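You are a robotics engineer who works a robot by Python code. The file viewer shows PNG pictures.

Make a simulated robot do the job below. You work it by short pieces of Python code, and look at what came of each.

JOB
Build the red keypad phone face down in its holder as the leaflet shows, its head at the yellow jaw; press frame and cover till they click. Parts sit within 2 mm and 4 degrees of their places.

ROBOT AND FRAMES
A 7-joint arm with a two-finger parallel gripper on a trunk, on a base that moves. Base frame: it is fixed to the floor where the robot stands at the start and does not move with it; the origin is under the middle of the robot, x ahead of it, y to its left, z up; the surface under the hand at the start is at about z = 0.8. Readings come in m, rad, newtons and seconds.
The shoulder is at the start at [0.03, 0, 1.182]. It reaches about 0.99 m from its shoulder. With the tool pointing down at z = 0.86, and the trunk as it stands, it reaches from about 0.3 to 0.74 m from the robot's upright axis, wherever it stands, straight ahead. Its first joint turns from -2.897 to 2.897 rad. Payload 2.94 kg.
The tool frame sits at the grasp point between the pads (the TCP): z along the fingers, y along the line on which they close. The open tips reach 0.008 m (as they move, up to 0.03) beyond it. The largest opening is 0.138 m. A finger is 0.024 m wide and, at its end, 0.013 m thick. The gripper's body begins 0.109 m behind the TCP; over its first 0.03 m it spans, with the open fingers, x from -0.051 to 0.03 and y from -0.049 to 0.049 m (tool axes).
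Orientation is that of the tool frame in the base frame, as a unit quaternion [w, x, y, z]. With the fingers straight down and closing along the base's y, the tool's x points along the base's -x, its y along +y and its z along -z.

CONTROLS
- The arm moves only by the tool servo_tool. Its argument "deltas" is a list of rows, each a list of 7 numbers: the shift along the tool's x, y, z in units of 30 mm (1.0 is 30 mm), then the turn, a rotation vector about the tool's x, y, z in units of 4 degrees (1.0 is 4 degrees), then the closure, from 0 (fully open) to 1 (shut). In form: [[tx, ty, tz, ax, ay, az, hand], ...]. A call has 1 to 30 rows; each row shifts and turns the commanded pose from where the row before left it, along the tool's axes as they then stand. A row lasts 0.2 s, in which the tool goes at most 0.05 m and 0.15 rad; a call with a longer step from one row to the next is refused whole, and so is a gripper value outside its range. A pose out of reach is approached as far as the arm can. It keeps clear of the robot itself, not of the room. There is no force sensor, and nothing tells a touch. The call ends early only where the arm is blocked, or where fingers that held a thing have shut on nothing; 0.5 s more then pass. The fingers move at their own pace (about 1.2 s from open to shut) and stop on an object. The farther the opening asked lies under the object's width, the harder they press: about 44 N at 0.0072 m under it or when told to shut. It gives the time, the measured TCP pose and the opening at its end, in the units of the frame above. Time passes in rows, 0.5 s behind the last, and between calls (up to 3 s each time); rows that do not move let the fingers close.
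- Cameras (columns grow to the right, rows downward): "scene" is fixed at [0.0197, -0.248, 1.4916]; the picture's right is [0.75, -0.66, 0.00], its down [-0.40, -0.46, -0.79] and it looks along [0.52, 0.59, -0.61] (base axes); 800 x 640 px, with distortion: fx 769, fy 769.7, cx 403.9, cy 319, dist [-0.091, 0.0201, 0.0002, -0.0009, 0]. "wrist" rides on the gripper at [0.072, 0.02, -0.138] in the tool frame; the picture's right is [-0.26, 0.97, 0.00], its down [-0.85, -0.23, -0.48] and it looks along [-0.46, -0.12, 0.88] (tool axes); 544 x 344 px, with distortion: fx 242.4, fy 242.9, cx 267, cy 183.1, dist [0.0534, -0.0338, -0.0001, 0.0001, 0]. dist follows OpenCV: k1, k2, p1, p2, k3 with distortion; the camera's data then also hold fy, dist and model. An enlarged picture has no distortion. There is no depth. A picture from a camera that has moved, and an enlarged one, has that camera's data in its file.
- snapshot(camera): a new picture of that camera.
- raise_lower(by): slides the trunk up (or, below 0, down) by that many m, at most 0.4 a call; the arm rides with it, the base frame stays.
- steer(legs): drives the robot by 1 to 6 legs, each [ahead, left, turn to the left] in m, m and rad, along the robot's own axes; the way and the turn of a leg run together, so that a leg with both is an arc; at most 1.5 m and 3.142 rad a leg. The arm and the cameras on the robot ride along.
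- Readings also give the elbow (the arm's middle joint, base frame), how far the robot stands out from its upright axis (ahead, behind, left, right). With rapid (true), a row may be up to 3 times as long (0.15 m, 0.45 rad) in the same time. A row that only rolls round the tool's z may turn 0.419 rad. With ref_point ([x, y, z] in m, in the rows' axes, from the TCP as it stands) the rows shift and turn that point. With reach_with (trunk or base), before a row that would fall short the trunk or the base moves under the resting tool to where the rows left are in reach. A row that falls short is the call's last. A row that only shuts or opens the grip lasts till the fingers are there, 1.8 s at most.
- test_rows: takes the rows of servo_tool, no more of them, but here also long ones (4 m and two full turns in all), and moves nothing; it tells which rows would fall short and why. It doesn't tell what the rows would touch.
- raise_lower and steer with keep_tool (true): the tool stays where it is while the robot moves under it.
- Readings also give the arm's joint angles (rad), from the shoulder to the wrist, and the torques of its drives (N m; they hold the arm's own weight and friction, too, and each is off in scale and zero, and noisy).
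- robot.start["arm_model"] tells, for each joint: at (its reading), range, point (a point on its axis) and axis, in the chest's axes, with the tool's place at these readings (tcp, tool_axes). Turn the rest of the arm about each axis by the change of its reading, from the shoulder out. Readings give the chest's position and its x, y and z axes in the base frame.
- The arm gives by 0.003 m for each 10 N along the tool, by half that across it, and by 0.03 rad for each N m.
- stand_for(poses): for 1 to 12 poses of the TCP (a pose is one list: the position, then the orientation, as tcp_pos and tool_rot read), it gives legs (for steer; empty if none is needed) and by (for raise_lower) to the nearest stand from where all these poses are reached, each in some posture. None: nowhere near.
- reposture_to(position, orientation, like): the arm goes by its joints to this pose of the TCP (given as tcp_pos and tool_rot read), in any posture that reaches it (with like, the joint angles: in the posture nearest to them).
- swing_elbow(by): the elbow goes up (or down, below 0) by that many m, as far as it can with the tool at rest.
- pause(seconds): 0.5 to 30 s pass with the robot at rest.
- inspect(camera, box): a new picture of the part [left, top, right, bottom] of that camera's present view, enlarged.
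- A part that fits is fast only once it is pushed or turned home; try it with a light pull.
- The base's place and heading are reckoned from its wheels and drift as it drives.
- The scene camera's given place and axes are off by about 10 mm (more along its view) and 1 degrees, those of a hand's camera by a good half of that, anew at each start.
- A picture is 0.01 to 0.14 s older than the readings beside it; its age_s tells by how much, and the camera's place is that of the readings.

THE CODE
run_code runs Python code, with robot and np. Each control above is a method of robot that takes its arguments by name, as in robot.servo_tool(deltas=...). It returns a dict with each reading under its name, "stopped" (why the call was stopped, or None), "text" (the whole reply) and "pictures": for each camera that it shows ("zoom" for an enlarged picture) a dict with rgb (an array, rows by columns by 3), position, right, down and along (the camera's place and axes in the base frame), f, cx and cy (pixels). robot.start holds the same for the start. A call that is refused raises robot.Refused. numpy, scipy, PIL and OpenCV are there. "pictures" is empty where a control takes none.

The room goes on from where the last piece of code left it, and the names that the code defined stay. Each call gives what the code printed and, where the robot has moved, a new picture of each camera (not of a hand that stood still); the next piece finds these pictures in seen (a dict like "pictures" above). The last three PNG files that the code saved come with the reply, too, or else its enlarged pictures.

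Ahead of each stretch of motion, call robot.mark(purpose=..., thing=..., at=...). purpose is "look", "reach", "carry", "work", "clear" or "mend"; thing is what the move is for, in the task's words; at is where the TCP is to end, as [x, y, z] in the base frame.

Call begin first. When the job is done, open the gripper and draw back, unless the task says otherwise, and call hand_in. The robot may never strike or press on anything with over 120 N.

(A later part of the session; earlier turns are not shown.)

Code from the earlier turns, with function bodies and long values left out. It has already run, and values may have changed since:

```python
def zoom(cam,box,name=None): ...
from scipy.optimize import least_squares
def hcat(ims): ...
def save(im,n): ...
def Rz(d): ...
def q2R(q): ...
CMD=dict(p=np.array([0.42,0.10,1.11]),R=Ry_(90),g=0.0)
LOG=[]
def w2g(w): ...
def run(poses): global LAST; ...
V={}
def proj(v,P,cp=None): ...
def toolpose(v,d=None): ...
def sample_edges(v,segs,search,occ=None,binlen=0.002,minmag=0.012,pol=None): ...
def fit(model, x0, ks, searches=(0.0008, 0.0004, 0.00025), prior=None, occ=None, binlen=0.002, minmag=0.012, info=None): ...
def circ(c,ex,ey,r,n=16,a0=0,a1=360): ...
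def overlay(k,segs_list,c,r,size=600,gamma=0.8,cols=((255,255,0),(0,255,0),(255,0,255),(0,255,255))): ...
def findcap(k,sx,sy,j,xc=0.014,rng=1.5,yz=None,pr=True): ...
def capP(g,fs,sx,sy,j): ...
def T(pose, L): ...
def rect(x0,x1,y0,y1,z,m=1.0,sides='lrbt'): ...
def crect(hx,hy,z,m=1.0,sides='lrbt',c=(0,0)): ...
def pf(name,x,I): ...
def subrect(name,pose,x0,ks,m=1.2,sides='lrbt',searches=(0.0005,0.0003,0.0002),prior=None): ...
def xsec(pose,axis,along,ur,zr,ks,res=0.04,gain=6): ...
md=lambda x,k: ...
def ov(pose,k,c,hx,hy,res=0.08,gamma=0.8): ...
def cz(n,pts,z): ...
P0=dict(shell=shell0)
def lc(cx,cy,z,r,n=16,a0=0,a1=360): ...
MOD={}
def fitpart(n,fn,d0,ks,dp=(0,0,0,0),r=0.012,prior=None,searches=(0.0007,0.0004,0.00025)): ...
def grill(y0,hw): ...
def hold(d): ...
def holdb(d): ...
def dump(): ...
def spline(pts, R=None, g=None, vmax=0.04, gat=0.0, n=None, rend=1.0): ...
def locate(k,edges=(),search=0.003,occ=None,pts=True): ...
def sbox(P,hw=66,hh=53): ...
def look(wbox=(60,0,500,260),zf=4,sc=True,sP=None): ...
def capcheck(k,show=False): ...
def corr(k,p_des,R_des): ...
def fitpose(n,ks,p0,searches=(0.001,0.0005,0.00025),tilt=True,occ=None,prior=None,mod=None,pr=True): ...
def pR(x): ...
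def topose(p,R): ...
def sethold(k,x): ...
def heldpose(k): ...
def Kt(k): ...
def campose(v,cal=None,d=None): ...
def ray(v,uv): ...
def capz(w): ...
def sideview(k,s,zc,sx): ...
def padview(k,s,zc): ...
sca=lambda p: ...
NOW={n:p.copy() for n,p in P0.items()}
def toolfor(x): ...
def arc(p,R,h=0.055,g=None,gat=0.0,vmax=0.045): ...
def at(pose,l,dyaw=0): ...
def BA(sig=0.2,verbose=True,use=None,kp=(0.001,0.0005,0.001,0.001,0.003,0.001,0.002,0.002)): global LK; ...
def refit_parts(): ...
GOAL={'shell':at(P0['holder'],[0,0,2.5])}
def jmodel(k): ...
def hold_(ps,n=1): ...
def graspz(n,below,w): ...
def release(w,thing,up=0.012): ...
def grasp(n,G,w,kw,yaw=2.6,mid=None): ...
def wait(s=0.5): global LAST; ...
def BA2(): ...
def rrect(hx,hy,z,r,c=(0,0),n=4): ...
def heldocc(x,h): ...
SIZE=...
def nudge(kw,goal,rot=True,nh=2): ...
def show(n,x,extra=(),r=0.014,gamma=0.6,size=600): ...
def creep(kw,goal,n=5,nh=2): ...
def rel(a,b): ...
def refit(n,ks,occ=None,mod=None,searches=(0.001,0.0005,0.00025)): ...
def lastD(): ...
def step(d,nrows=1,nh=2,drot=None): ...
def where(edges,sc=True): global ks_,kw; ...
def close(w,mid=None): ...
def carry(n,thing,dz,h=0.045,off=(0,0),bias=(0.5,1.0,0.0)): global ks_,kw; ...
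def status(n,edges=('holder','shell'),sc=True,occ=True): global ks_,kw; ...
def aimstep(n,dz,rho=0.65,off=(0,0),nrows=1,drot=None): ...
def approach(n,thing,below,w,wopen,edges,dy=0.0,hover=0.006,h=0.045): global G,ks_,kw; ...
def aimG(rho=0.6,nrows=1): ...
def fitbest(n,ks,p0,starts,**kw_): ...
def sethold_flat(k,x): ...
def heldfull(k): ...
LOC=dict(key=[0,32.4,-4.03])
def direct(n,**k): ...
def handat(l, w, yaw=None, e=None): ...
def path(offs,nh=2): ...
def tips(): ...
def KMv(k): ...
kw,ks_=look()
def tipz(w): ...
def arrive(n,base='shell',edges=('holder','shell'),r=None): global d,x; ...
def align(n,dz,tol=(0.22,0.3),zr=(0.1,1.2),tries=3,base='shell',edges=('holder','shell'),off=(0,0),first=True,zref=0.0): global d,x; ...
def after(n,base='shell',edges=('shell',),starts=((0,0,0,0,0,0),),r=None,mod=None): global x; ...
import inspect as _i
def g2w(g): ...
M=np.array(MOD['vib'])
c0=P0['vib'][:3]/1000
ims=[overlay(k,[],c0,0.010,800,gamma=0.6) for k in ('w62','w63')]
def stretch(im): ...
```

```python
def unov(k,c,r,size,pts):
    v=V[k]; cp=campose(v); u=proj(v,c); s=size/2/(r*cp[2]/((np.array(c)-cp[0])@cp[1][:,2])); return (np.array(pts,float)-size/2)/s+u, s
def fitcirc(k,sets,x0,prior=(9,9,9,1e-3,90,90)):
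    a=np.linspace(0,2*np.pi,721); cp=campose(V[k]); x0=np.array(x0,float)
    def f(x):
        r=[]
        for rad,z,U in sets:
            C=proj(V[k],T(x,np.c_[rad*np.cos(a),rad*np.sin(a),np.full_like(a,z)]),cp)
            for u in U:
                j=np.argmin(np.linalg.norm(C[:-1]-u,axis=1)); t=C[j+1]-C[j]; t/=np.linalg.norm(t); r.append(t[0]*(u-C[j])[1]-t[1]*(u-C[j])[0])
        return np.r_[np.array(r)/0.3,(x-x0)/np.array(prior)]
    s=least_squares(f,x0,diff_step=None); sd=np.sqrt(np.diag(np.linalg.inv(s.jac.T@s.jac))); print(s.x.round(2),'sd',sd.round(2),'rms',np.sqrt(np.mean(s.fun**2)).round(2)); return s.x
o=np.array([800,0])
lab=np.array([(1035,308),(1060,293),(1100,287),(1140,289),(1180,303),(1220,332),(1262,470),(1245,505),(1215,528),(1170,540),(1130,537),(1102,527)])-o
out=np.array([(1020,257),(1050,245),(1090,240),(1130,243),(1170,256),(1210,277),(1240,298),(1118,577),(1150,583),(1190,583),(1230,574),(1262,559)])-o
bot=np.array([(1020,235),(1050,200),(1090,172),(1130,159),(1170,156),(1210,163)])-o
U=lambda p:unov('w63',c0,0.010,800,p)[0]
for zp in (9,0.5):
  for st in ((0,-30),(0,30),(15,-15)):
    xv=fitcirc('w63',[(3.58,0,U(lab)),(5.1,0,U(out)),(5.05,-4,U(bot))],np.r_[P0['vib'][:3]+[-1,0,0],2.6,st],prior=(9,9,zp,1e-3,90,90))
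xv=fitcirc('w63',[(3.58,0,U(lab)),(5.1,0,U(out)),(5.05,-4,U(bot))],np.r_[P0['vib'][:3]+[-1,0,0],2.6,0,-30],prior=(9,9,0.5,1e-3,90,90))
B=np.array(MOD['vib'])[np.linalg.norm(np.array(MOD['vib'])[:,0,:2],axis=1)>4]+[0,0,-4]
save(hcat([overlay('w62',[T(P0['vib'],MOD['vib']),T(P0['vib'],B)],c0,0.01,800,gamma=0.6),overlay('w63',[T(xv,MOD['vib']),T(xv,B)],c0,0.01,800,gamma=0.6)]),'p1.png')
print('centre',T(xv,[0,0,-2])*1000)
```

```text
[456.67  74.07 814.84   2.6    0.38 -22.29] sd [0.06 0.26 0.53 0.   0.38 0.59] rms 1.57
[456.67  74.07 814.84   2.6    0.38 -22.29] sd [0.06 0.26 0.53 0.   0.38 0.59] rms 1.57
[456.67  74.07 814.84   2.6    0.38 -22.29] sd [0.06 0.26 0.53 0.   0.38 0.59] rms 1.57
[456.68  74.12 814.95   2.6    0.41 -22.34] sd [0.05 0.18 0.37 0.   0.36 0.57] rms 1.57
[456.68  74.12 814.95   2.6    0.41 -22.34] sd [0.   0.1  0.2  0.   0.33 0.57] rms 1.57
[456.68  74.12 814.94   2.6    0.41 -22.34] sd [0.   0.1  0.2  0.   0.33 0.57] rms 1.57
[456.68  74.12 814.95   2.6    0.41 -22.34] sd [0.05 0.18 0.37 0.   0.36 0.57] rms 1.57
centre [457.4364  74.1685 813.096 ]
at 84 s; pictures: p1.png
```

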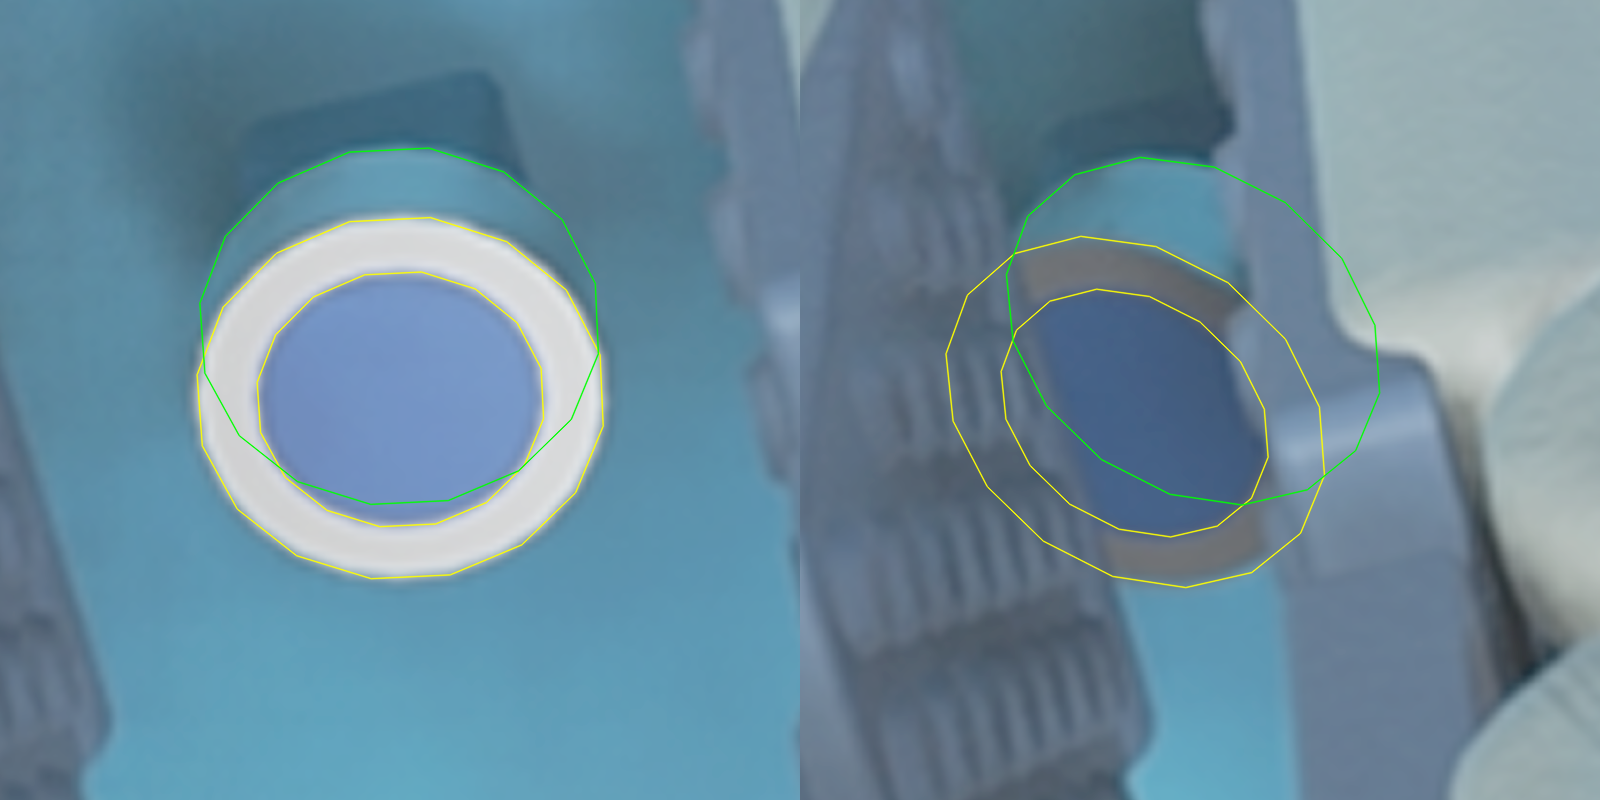

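```python
print(SIZE)
tm={i+1:L['r'].get('time') for i,L in enumerate(LOG)}
for n,t in (('shell',7.9),('ear',21.5),('ear',17.7),('lcd',37.7),('key',50.4),('board',72.7)):
    st=[s for s in tm if tm[s]==t][0]; k='w%d'%st
    if k in V:
        p,R=toolpose(V[k]); w=V[k]['w']; print(n,k,'w',w,'top above tips',round(P0[n][2]-(p[2]*1000-tipz(w)*1000),2),'P0',P0[n].round(2))
p,R=toolpose(V[kw]); tp=p+R[:,2]*tipz(V[kw]['w'])
save(hcat([overlay('s62',[],tp+[0.008,-0.008,0.006],0.016,800,gamma=0.5),overlay('s63',[],tp+[0.002,-0.008,0.006],0.016,800,gamma=0.5)]),'p1.png')
```

```text
{'ear': (7.5, 4, 4), 'lcd': (18, 24.5, 2.7), 'key': (22, 21.6, 3, 1.4), 'board': (22, 48.5, 1.1, 1.7), 'vib': (5, 5, 4), 'cam': (4.2, 4.2, 4.4, 1.3), 'spk': (9, 6, 5), 'sim': (7.5, 12.5, 0.8), 'frame': (24.5, 57, 7), 'batt': (17, 26.5, 5.5), 'cover': (24.5, 57, 4.7)}
shell w4 w 0.0487 top above tips 5.54 P0 [605.02 282.84 818.     2.58]
ear w17 w 0.0151 top above tips 2.56 P0 [460.65  24.29 815.06   2.64]
ear w9 w 0.0151 top above tips 2.55 P0 [460.65  24.29 815.06   2.64]
lcd w29 w 0.0362 top above tips 3.03 P0 [538.28  32.81 813.66   2.61]
key w36 w 0.0438 top above tips 3.3 P0 [616.08  36.32 813.96   2.61]
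board w54 w 0.044 top above tips 2.54 P0 [527.16 279.32 812.14   2.59]
at 84 s; pictures: p1.png
```

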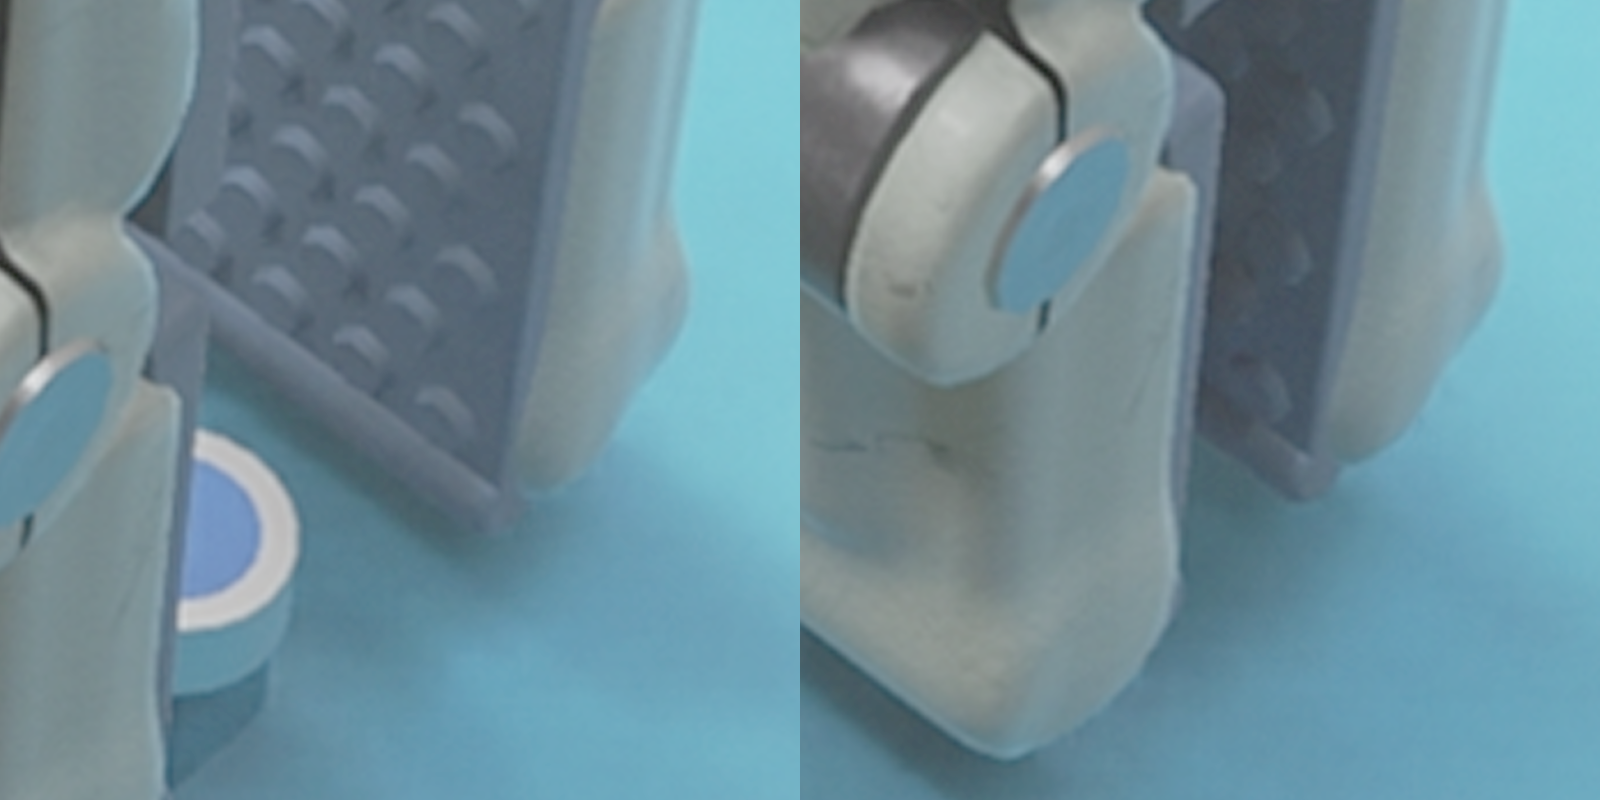

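```python
p0=CMD['p'].copy(); R0=CMD['R'].copy()
robot.mark(purpose='mend',thing='vibration motor',at=[float(t) for t in p0+[0,0,0.0027]])
g0=CMD['g']
r=run([(p0+[0,0,0.0014],R0,g0),(p0+[0,0,0.0025],R0,g0),(p0+[0,0,0.0026],R0,g0),(p0+[0,0,0.0027],R0,w2g(0.013)),(p0+[0,0,0.0027],R0,w2g(0.018))])
p,R=where(['cam','spk','cover'])
x=fitbest('vib',[kw,ks_],P0['vib'],[(0,0,0,0,0,0),(-1,0,0,0,0,0),(1,0,0,0,0,0)],mod=MOD['vib'])
show('vib',x,r=0.018,size=700)
```

```text
t 85.6 stopped None tcp [0.4575 0.0768 0.8422] meas-cmd mm [-0.92 -0.35 -1.25] rot err deg [-0.    0.26  0.04] w 0.0177
w64 pts 6 med 0.12 edges 70 0.21 | tcp [458.44  76.49 842.29] rot [-0.03  0.28  2.57] | true-cmd [ 0.02 -0.66 -1.16] [-0.04  0.38  0.02] tip z 813.24
s64 caps dy,dz: (-1,0) -0.35 -0.61 | (-1,1) -0.36 -0.61 | (1,0) -0.18 -0.73 | (1,1) -0.17 -0.64
[459.1   74.71 815.96   2.32  -1.79  -0.33] {'w64': 14, 's64': 1} 0.34 11
[457.45  74.19 815.07   2.3    0.14  -0.09] {'w64': 32} 0.05 32
[459.16  74.75 815.97   2.3   -1.84   2.64] {'w64': 15, 's64': 1} 0.26 11
at 86 s; pictures: scene, wrist, p1.png
```

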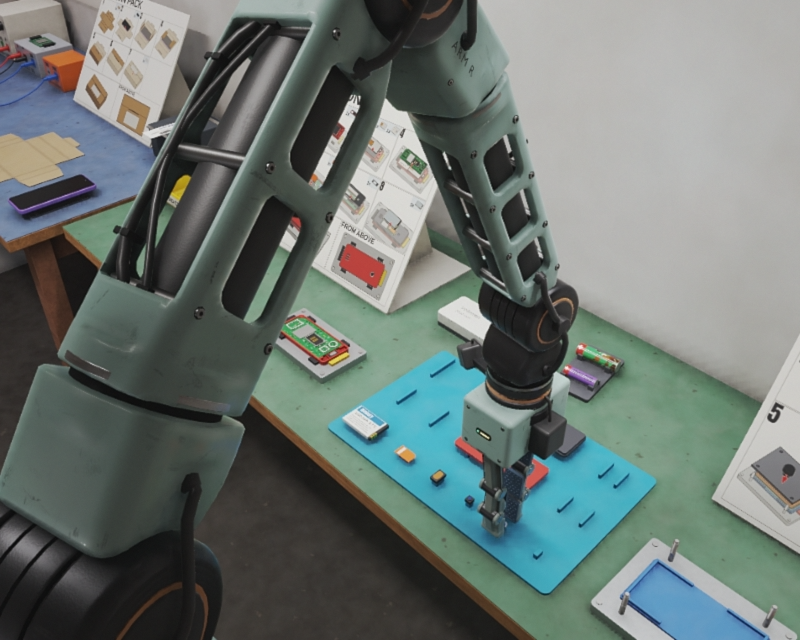

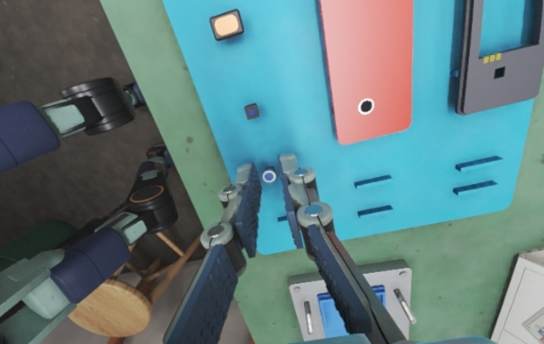

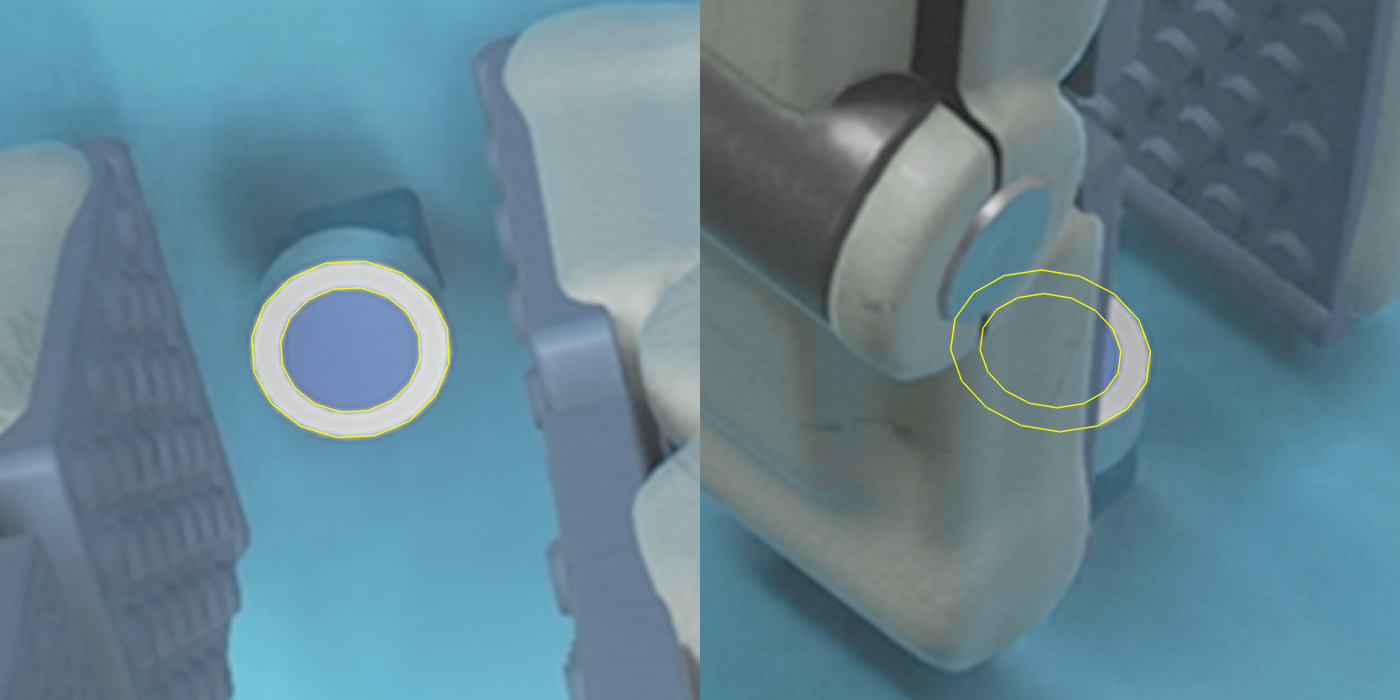

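```python
p,R=where(['cam','spk','cover'])
x=fitbest('vib',[kw,ks_],P0['vib'],[(-1,0,0,0,0,0)],mod=MOD['vib'])
capcheck(kw)
```

```text
w64 pts 6 med 0.13 edges 70 0.2 | tcp [458.44  76.49 842.3 ] rot [-0.03  0.29  2.57] | true-cmd [ 0.02 -0.66 -1.15] [-0.04  0.39  0.02] tip z 813.25
s64 caps dy,dz: (-1,0) -0.35 -0.60 | (-1,1) -0.37 -0.60 | (1,0) -0.18 -0.72 | (1,1) -0.17 -0.63
[457.45  74.19 815.09   2.3    0.14  -0.09] {'w64': 32} 0.05 32
w64 caps dy,dz: (-1,0) -0.03 0.01 | (-1,1) -0.04 -0.00 | (1,0) -0.01 -0.03 | (1,1) -0.01 0.02
at 86 s; pictures: 1375_zoom.png, 1376_zoom.png, 1377_zoom.png
```

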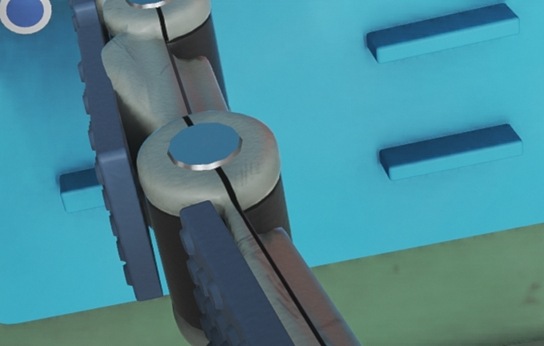

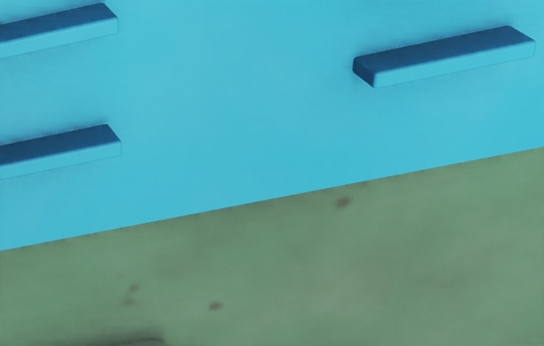

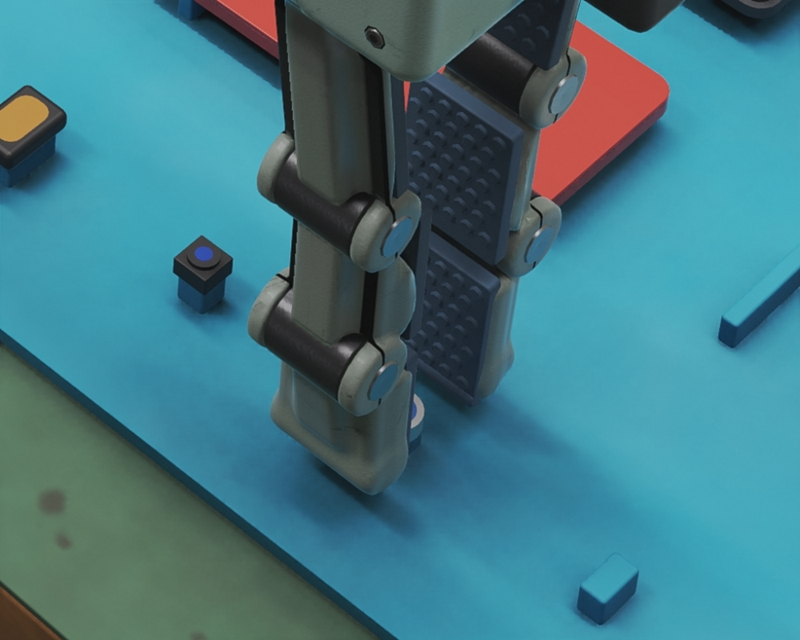

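```python
P0['vib']=np.array([457.45,74.19,815.04,2.6]); NOW['vib']=P0['vib'].copy()
G=np.r_[P0['vib'][:2]/1000,graspz('vib',3.9,0.0099)]+Rz(2.6)@[0,0.0028,0]
robot.mark(purpose='mend',thing='vibration motor',at=[float(t) for t in G])
EM=np.array([0.0,0.1,-0.45])
step((G-CMD['p'])*1000-np.array([0,-0.1,-0.3]),1,nh=3)
p,R=where(['vib','cam','spk','cover']); print('off grasp',((p-G)*1000).round(2))
show('vib',NOW['vib'],r=0.018)
```

```text
step [-1.1  -0.06 -3.75] [0. 0. 0.]
t 86.5 stopped None tcp [0.4576 0.0769 0.8385] meas-cmd mm [ 0.28 -0.19 -1.19] rot err deg [-0.    0.26  0.04] w 0.0177
tau [-0.23, -17.86, -1.79, -4.37, -0.17, 0.0, -0.1]
w65 pts 5 med 0.17 edges 102 0.15 | tcp [457.75  77.2  838.39] rot [-0.01  0.21  2.58] | true-cmd [ 0.43  0.12 -1.31] [-0.01  0.31  0.03] tip z 809.33
s65 caps dy,dz: (-1,0) -0.16 -0.25 | (-1,1) -0.14 -0.22 | (1,0) -0.08 -0.26 | (1,1) -0.05 -0.16
off grasp [ 0.43  0.22 -1.01]
at 87 s; pictures: scene, wrist, p1.png
```

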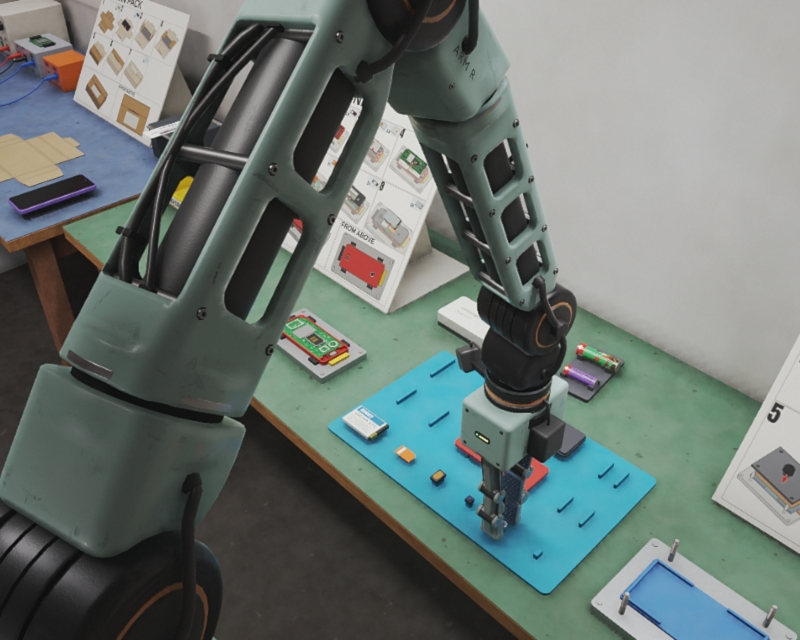

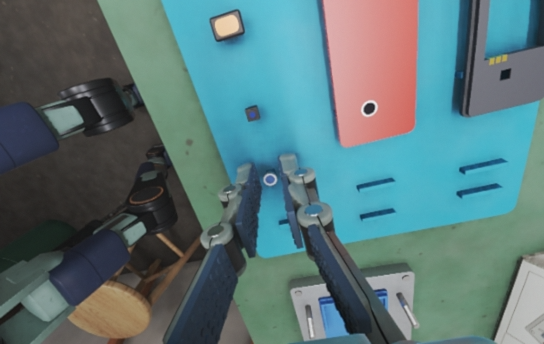

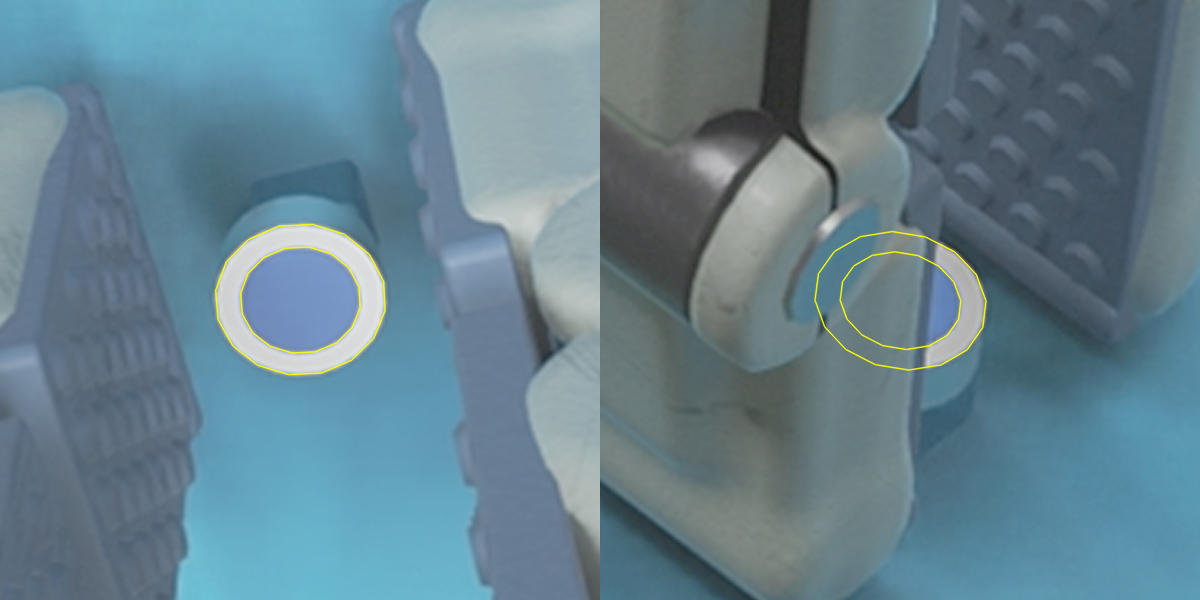

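```python
close(0.0076,mid=0.0125)
p,R=where(['cam','spk','cover'])
x=fitpose('vib',[kw],P0['vib']+[0.35,0,0.05,0],(0.0005,0.0003,0.0002),prior=[3,3,0.1,1e-3,3,3])
show('vib',x,r=0.012,size=700)
```

```text
t 87.5 stopped None tcp [0.4576 0.0769 0.8385] meas-cmd mm [ 0.28 -0.19 -1.19] rot err deg [-0.    0.26  0.04] w 0.01
w66 pts 5 med 0.16 edges 70 0.23 | tcp [457.69  77.19 838.43] rot [-0.    0.21  2.58] | true-cmd [ 0.37  0.1  -1.26] [-0.01  0.31  0.03] tip z 810.17
s66 caps dy,dz: (-1,0) 0.17 -0.31 | (-1,1) 0.21 -0.27 | (1,0) -0.42 -0.35 | (1,1) -0.37 -0.25
vib [457.67  74.13 815.09   2.6    0.1   -0.77] sd [0.03 0.06 0.1  0.   0.91 1.86] {'w66': 12} med 0.07 inl 1.0
at 88 s; pictures: scene, wrist, p1.png
```

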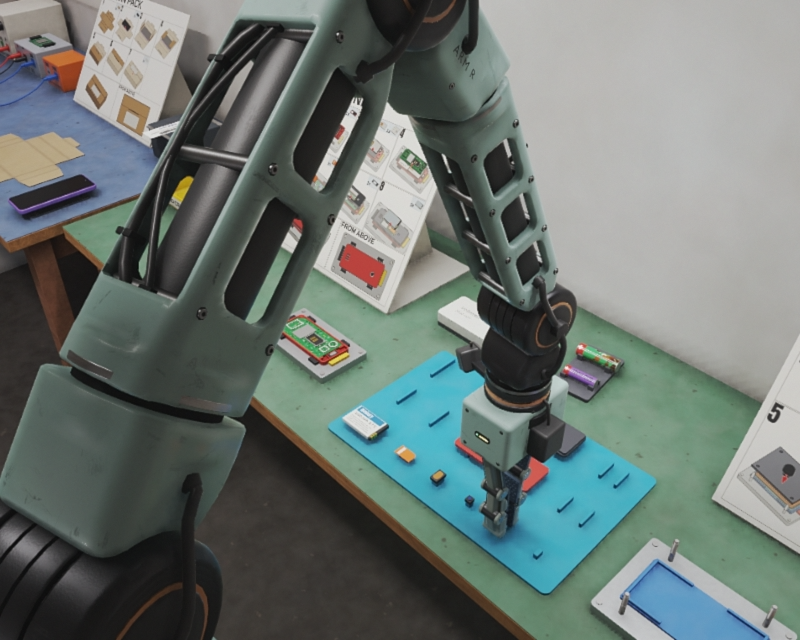

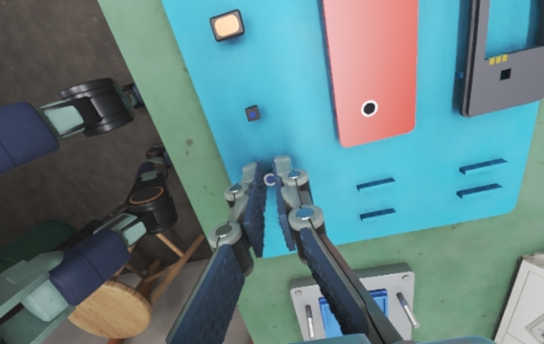

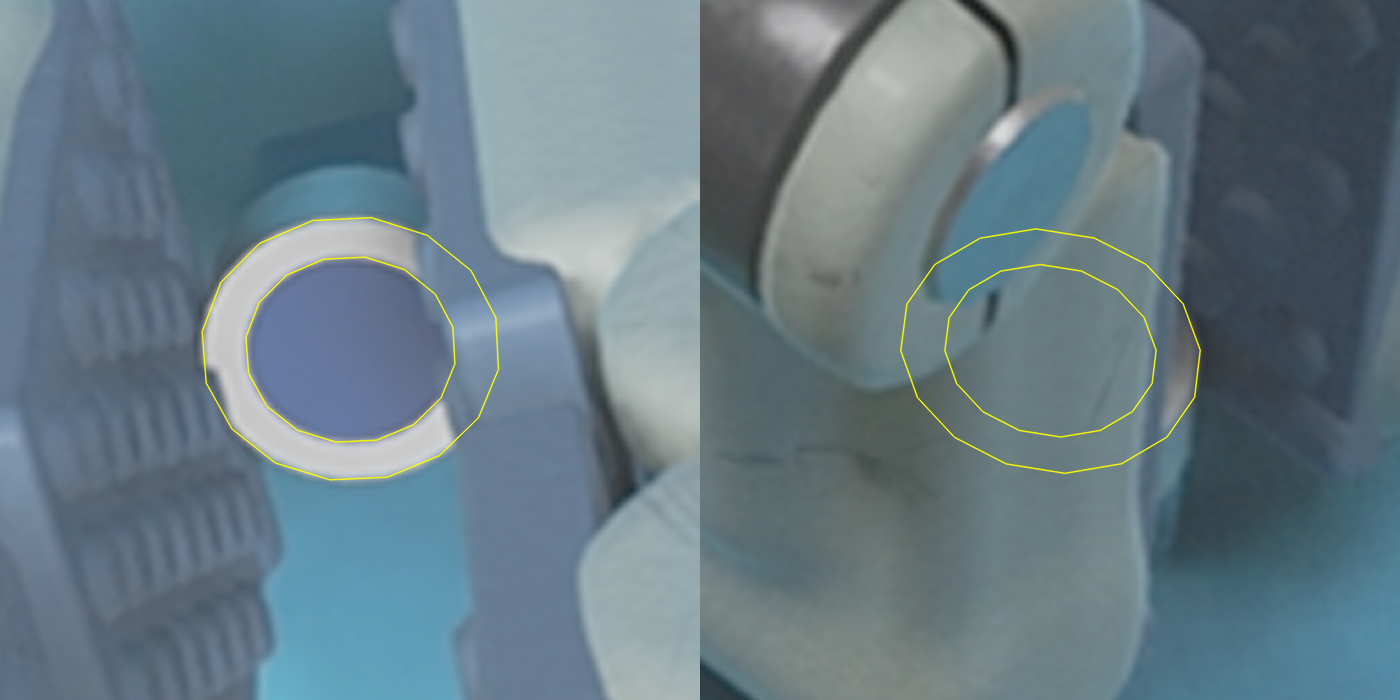

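```python
x[4:]=0; sethold_flat(kw,x)
LOC['vib']=np.array([11.98,-39.47,4.04,0]); LOC['cam']=np.array([-4.0,-39.49,4.38,0]); LOC['spk']=np.array([0,36.98,5.08,0]); LOC['sim']=np.array([0,-12.99,0.8,0])
GOAL['vib']=at(NOW['board'],LOC['vib']); print(GOAL['vib'])
carry('vib','vibration motor',5.5,h=0.04,bias=(0.1,0,-0.7))
arrive('vib',base='board',edges=('holder','shell','board'))
```

```text
in hand: offset (x,y,z like base) mm [ -0.07  -3.06 -23.34] top above tips 4.92 rot [-0.   -0.21  0.02]
Traceback (most recent call last):
  File "code102", line 3, in <module>
    GOAL['vib']=at(NOW['board'],LOC['vib']); print(GOAL['vib'])
                ~~^^^^^^^^^^^^^^^^^^^^^^^^^
  File "code33", line 8, in at
    def at(pose,l,dyaw=0): return np.r_[T(pose,l)*1000,pose[3]+dyaw]
                                        ~^^^^^^^^
  File "code20", line 8, in T
    return (np.array(L,float)@R.T+np.array(pose[:3]))/1000
            ~~~~~~~~~~~~~~~~~^~~~
ValueError: matmul: Input operand 1 has a mismatch in its core dimension 0, with gufunc signature (n?,k),(k,m?)->(n?,m?) (size 3 is different from 4)
at 88 s; pictures: none, as the robot has not moved
```

```python
for n in ('vib','cam','spk','sim'): LOC[n]=LOC[n][:3]
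GOAL['vib']=at(NOW['board'],LOC['vib']); print(GOAL['vib'])
carry('vib','vibration motor',5.5,h=0.04,bias=(0.1,0,-0.7))
arrive('vib',base='board',edges=('holder','shell','board'))
```

```text
[512.8812 452.5366 821.8235   1.0386]
t 90.9 stopped None tcp [0.5099 0.4568 0.8514] meas-cmd mm [-2.9   1.2   0.04] rot err deg [ 0.   -0.16 -0.05] w 0.01
tau [-0.41, -24.92, -2.51, -7.6, -0.09, -0.13, -0.14]
w67 pts 15 med 0.21 edges 46 0.05 | tcp [510.54 455.62 850.48] rot [ 0.03 -0.17  0.97] | true-cmd [-2.26  0.02 -0.88] [ 0.03 -0.17 -0.05] tip z 822.22
s67 caps dy,dz: (-1,0) 0.28 -0.05 | (-1,1) 0.32 -0.09 | (1,0) -0.23 -0.02 | (1,1) -0.20 -0.09
shell now [500.2  486.24 818.96   1.04] moved [ 0.03 -0.01 -0.   -0.04]
board now [500.19 491.77 817.78   1.01] moved [ 0.   -0.01 -0.   -0.03]
w67 pts 15 med 0.17 edges 413 0.13 | tcp [510.52 455.61 850.46] rot [ 0.03 -0.18  0.98] | true-cmd [-2.28  0.01 -0.9 ] [ 0.03 -0.18 -0.04] tip z 822.2
vib [510.6  452.57 827.12   0.99  -0.43  -1.95] sd [0.03 0.05 0.08 3.   0.87 1.76] {'w67': 12, 's67': 5} med 0.11 inl 1.0
>>> direct off goal [-2.26  0.09  5.29 -0.02]
pred [510.57 452.56 827.12   1.     0.02  -0.39]
in hand: offset (x,y,z like base) mm [ -0.05  -3.05 -23.34] top above tips 4.92 rot [-0.46 -1.77  0.02]
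tips in shell [  9.85 -30.8    3.23]
at 91 s; pictures: scene, wrist, p1.png
```

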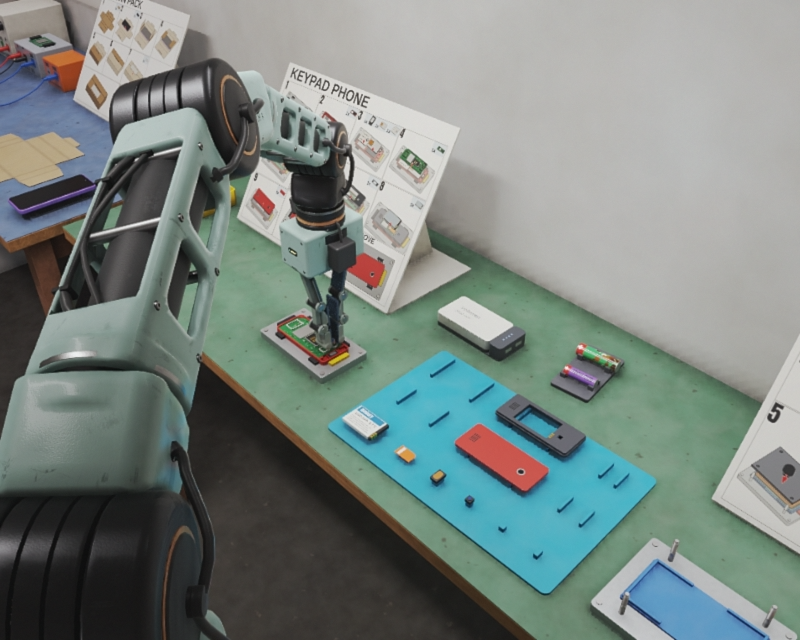

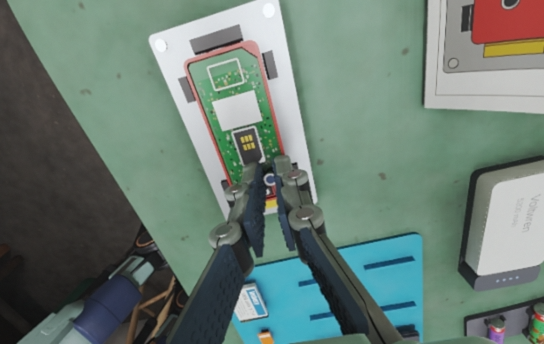

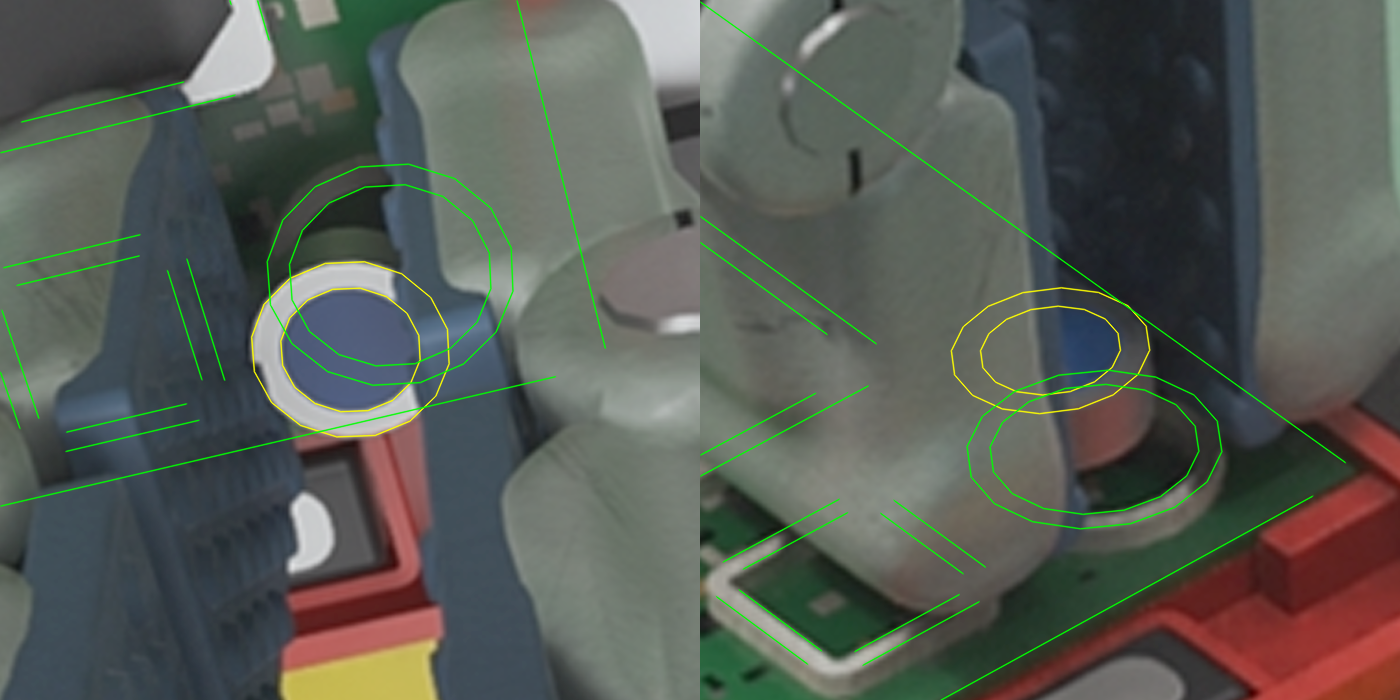

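```python
BE=('holder','shell','board')
ok=align('vib',3.0,tol=(0.25,0.25),zr=(0.05,1.3),tries=1,base='board',edges=BE,zref=0.49)
```

```text
step [ 1.47 -0.09 -2.45] [0. 0. 0.]
t 91.8 stopped None tcp [0.5136 0.4549 0.8479] meas-cmd mm [-0.66 -0.61 -1.01] rot err deg [ 0.   -0.16 -0.05] w 0.01
tau [-0.34, -25.38, -2.79, -7.57, -0.15, -0.06, -0.09]
w68 pts 15 med 0.2 edges 50 0.09 | tcp [513.29 454.71 848.36] rot [ 0.05 -0.19  0.99] | true-cmd [-0.97 -0.8  -0.55] [ 0.05 -0.19 -0.03] tip z 820.09
s68 caps dy,dz: (-1,0) 0.31 0.10 | (-1,1) 0.37 0.07 | (1,0) -0.15 0.06 | (1,1) -0.16 0.05
>>> off goal [ 0.51 -0.83  3.19 -0.  ] tilt [ 0.05 -0.19]
shell now [500.2  486.25 818.96   1.06] moved [-0.01  0.01  0.    0.02]
board now [500.19 491.77 817.78   1.01] moved [-0.  0. -0.  0.]
vib [513.36 451.62 824.91   1.01  -0.49  -2.44] sd [0.03 0.05 0.07 3.   0.87 1.73] {'w68': 12, 's68': 5} med 0.06 inl 1.0
>>> direct off goal [ 0.48 -0.91  3.09 -0.  ]
tips in shell [ 12.6  -31.75   1.13]
not yet
at 92 s; pictures: scene, wrist, p1.png
```

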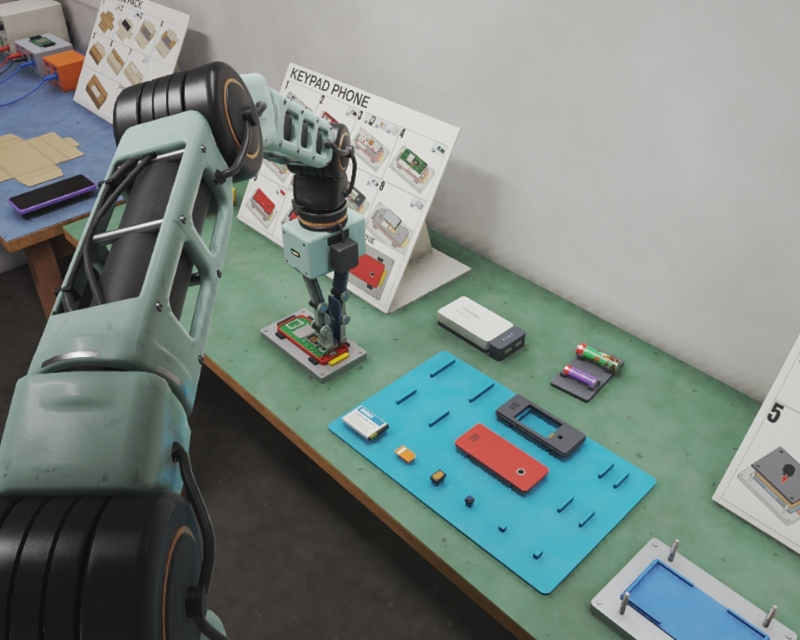

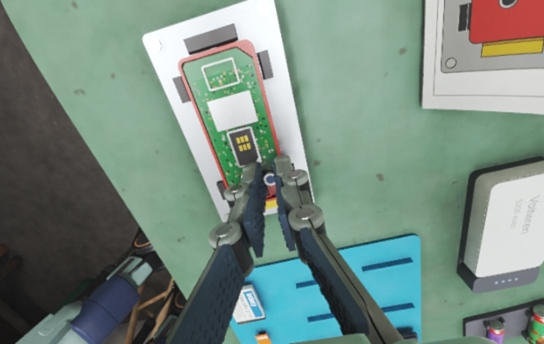

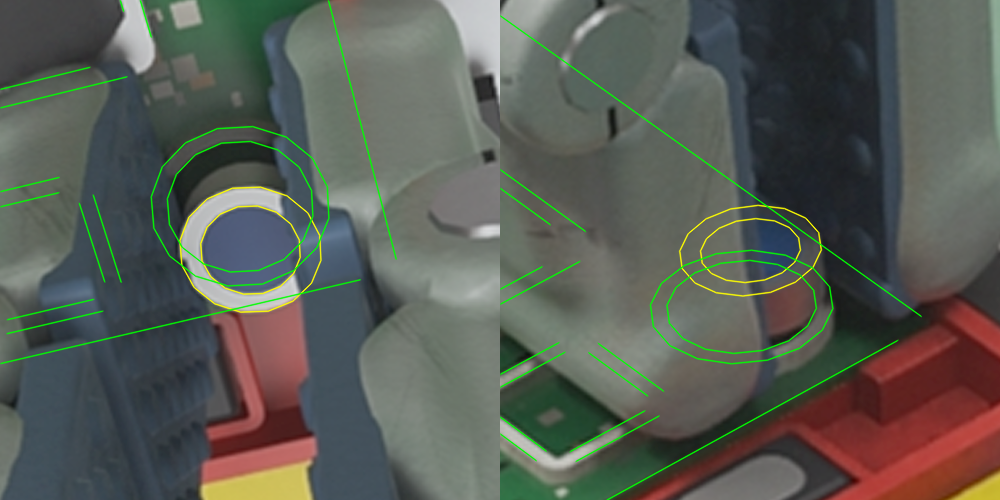

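```python
step([-0.65,0.75,-0.15],1,nh=2)
ok=align('vib',3.0,tol=(0.25,0.25),zr=(0.05,1.3),tries=1,base='board',edges=BE,zref=0.49,first=False)
```

```text
step [-0.65  0.75 -0.15] [0. 0. 0.]
t 92.5 stopped None tcp [0.5134 0.455  0.8479] meas-cmd mm [-0.21 -1.26 -0.86] rot err deg [ 0.   -0.16 -0.05] w 0.01
tau [-0.18, -24.99, -2.76, -7.84, -0.16, -0.04, -0.11]
w69 pts 15 med 0.2 edges 50 0.1 | tcp [513.17 454.76 848.38] rot [ 0.04 -0.19  0.99] | true-cmd [-0.44 -1.5  -0.38] [ 0.05 -0.19 -0.03] tip z 820.12
s69 caps dy,dz: (-1,0) 0.27 0.04 | (-1,1) 0.35 0.00 | (1,0) -0.27 0.03 | (1,1) -0.18 -0.03
>>> off goal [ 0.4  -0.79  3.22 -0.  ] tilt [ 0.04 -0.19]
shell now [500.2  486.24 818.96   1.06] moved [ 0.   -0.01  0.   -0.  ]
board now [500.19 491.77 817.78   1.01] moved [ 0. -0. -0. -0.]
vib [513.24 451.7  824.99   1.01  -0.29  -2.26] sd [0.03 0.05 0.07 3.   0.85 1.71] {'w69': 12, 's69': 5} med 0.05 inl 1.0
>>> direct off goal [ 0.36 -0.82  3.17  0.  ]
tips in shell [ 12.48 -31.69   1.16]
not yet
at 93 s; pictures: scene, wrist, p1.png
```

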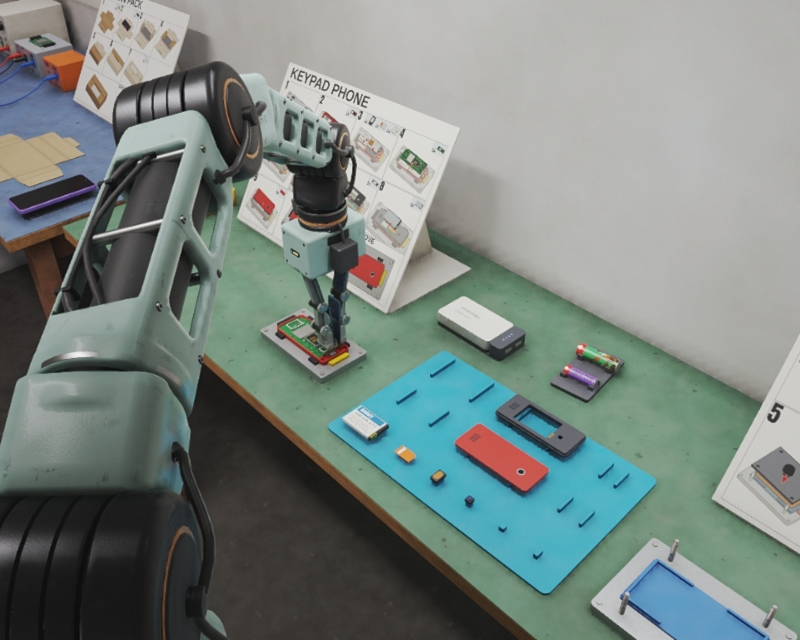

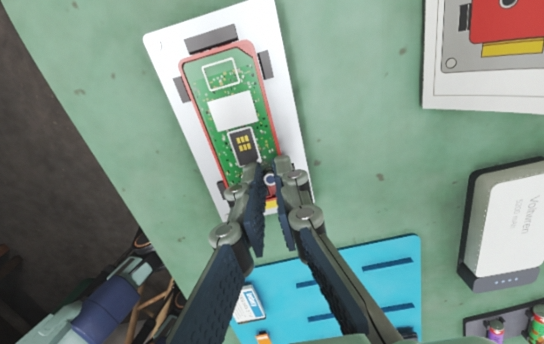

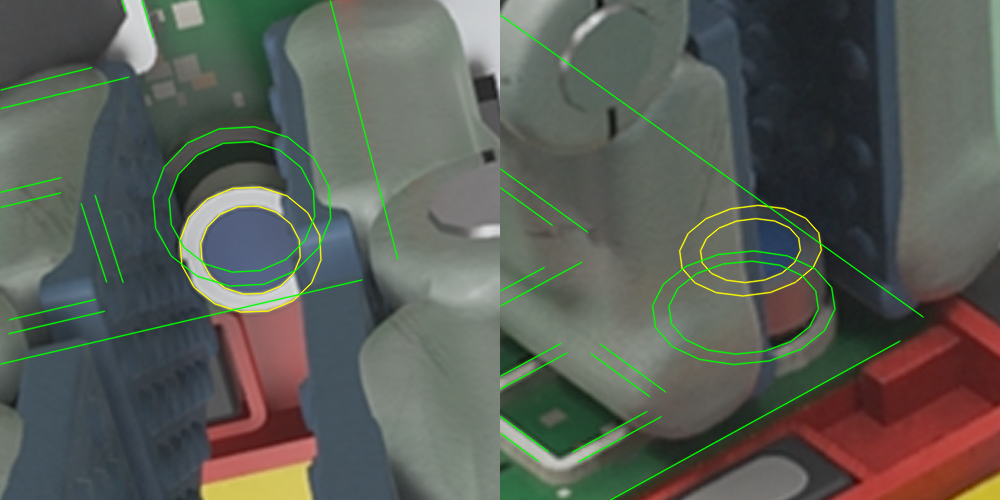

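```python
step([-0.1,0.42,-0.05],1,nh=2)
ok=align('vib',3.0,tol=(0.25,0.25),zr=(0.05,1.3),tries=1,base='board',edges=BE,zref=0.49,first=False)
```

```text
step [-0.1   0.42 -0.05] [0. 0. 0.]
t 93.2 stopped None tcp [0.5145 0.4555 0.8472] meas-cmd mm [ 0.99 -1.18 -1.51] rot err deg [ 0.   -0.16 -0.05] w 0.01
tau [-0.19, -25.25, -2.73, -7.53, -0.15, -0.12, -0.14]
w70 pts 15 med 0.17 edges 50 0.11 | tcp [513.93 455.48 848.39] rot [ 0.05 -0.2   0.99] | true-cmd [ 0.41 -1.2  -0.33] [ 0.05 -0.2  -0.03] tip z 820.12
s70 caps dy,dz: (-1,0) 0.26 -0.11 | (-1,1) 0.37 -0.19 | (1,0) -0.24 -0.14 | (1,1) -0.18 -0.18
>>> off goal [ 1.15 -0.07  3.22 -0.01] tilt [ 0.05 -0.2 ]
shell now [500.19 486.25 818.96   1.07] moved [-0.  0.  0.  0.]
board now [500.19 491.77 817.78   1.02] moved [-0.  0. -0.  0.]
vib [514.02 452.46 825.07   1.01  -0.28  -2.31] sd [0.03 0.05 0.07 3.   0.87 1.72] {'w70': 12, 's70': 5} med 0.07 inl 1.0
>>> direct off goal [ 1.15 -0.08  3.25 -0.  ]
tips in shell [ 13.26 -31.     1.16]
not yet
at 93 s; pictures: scene, wrist, p1.png
```

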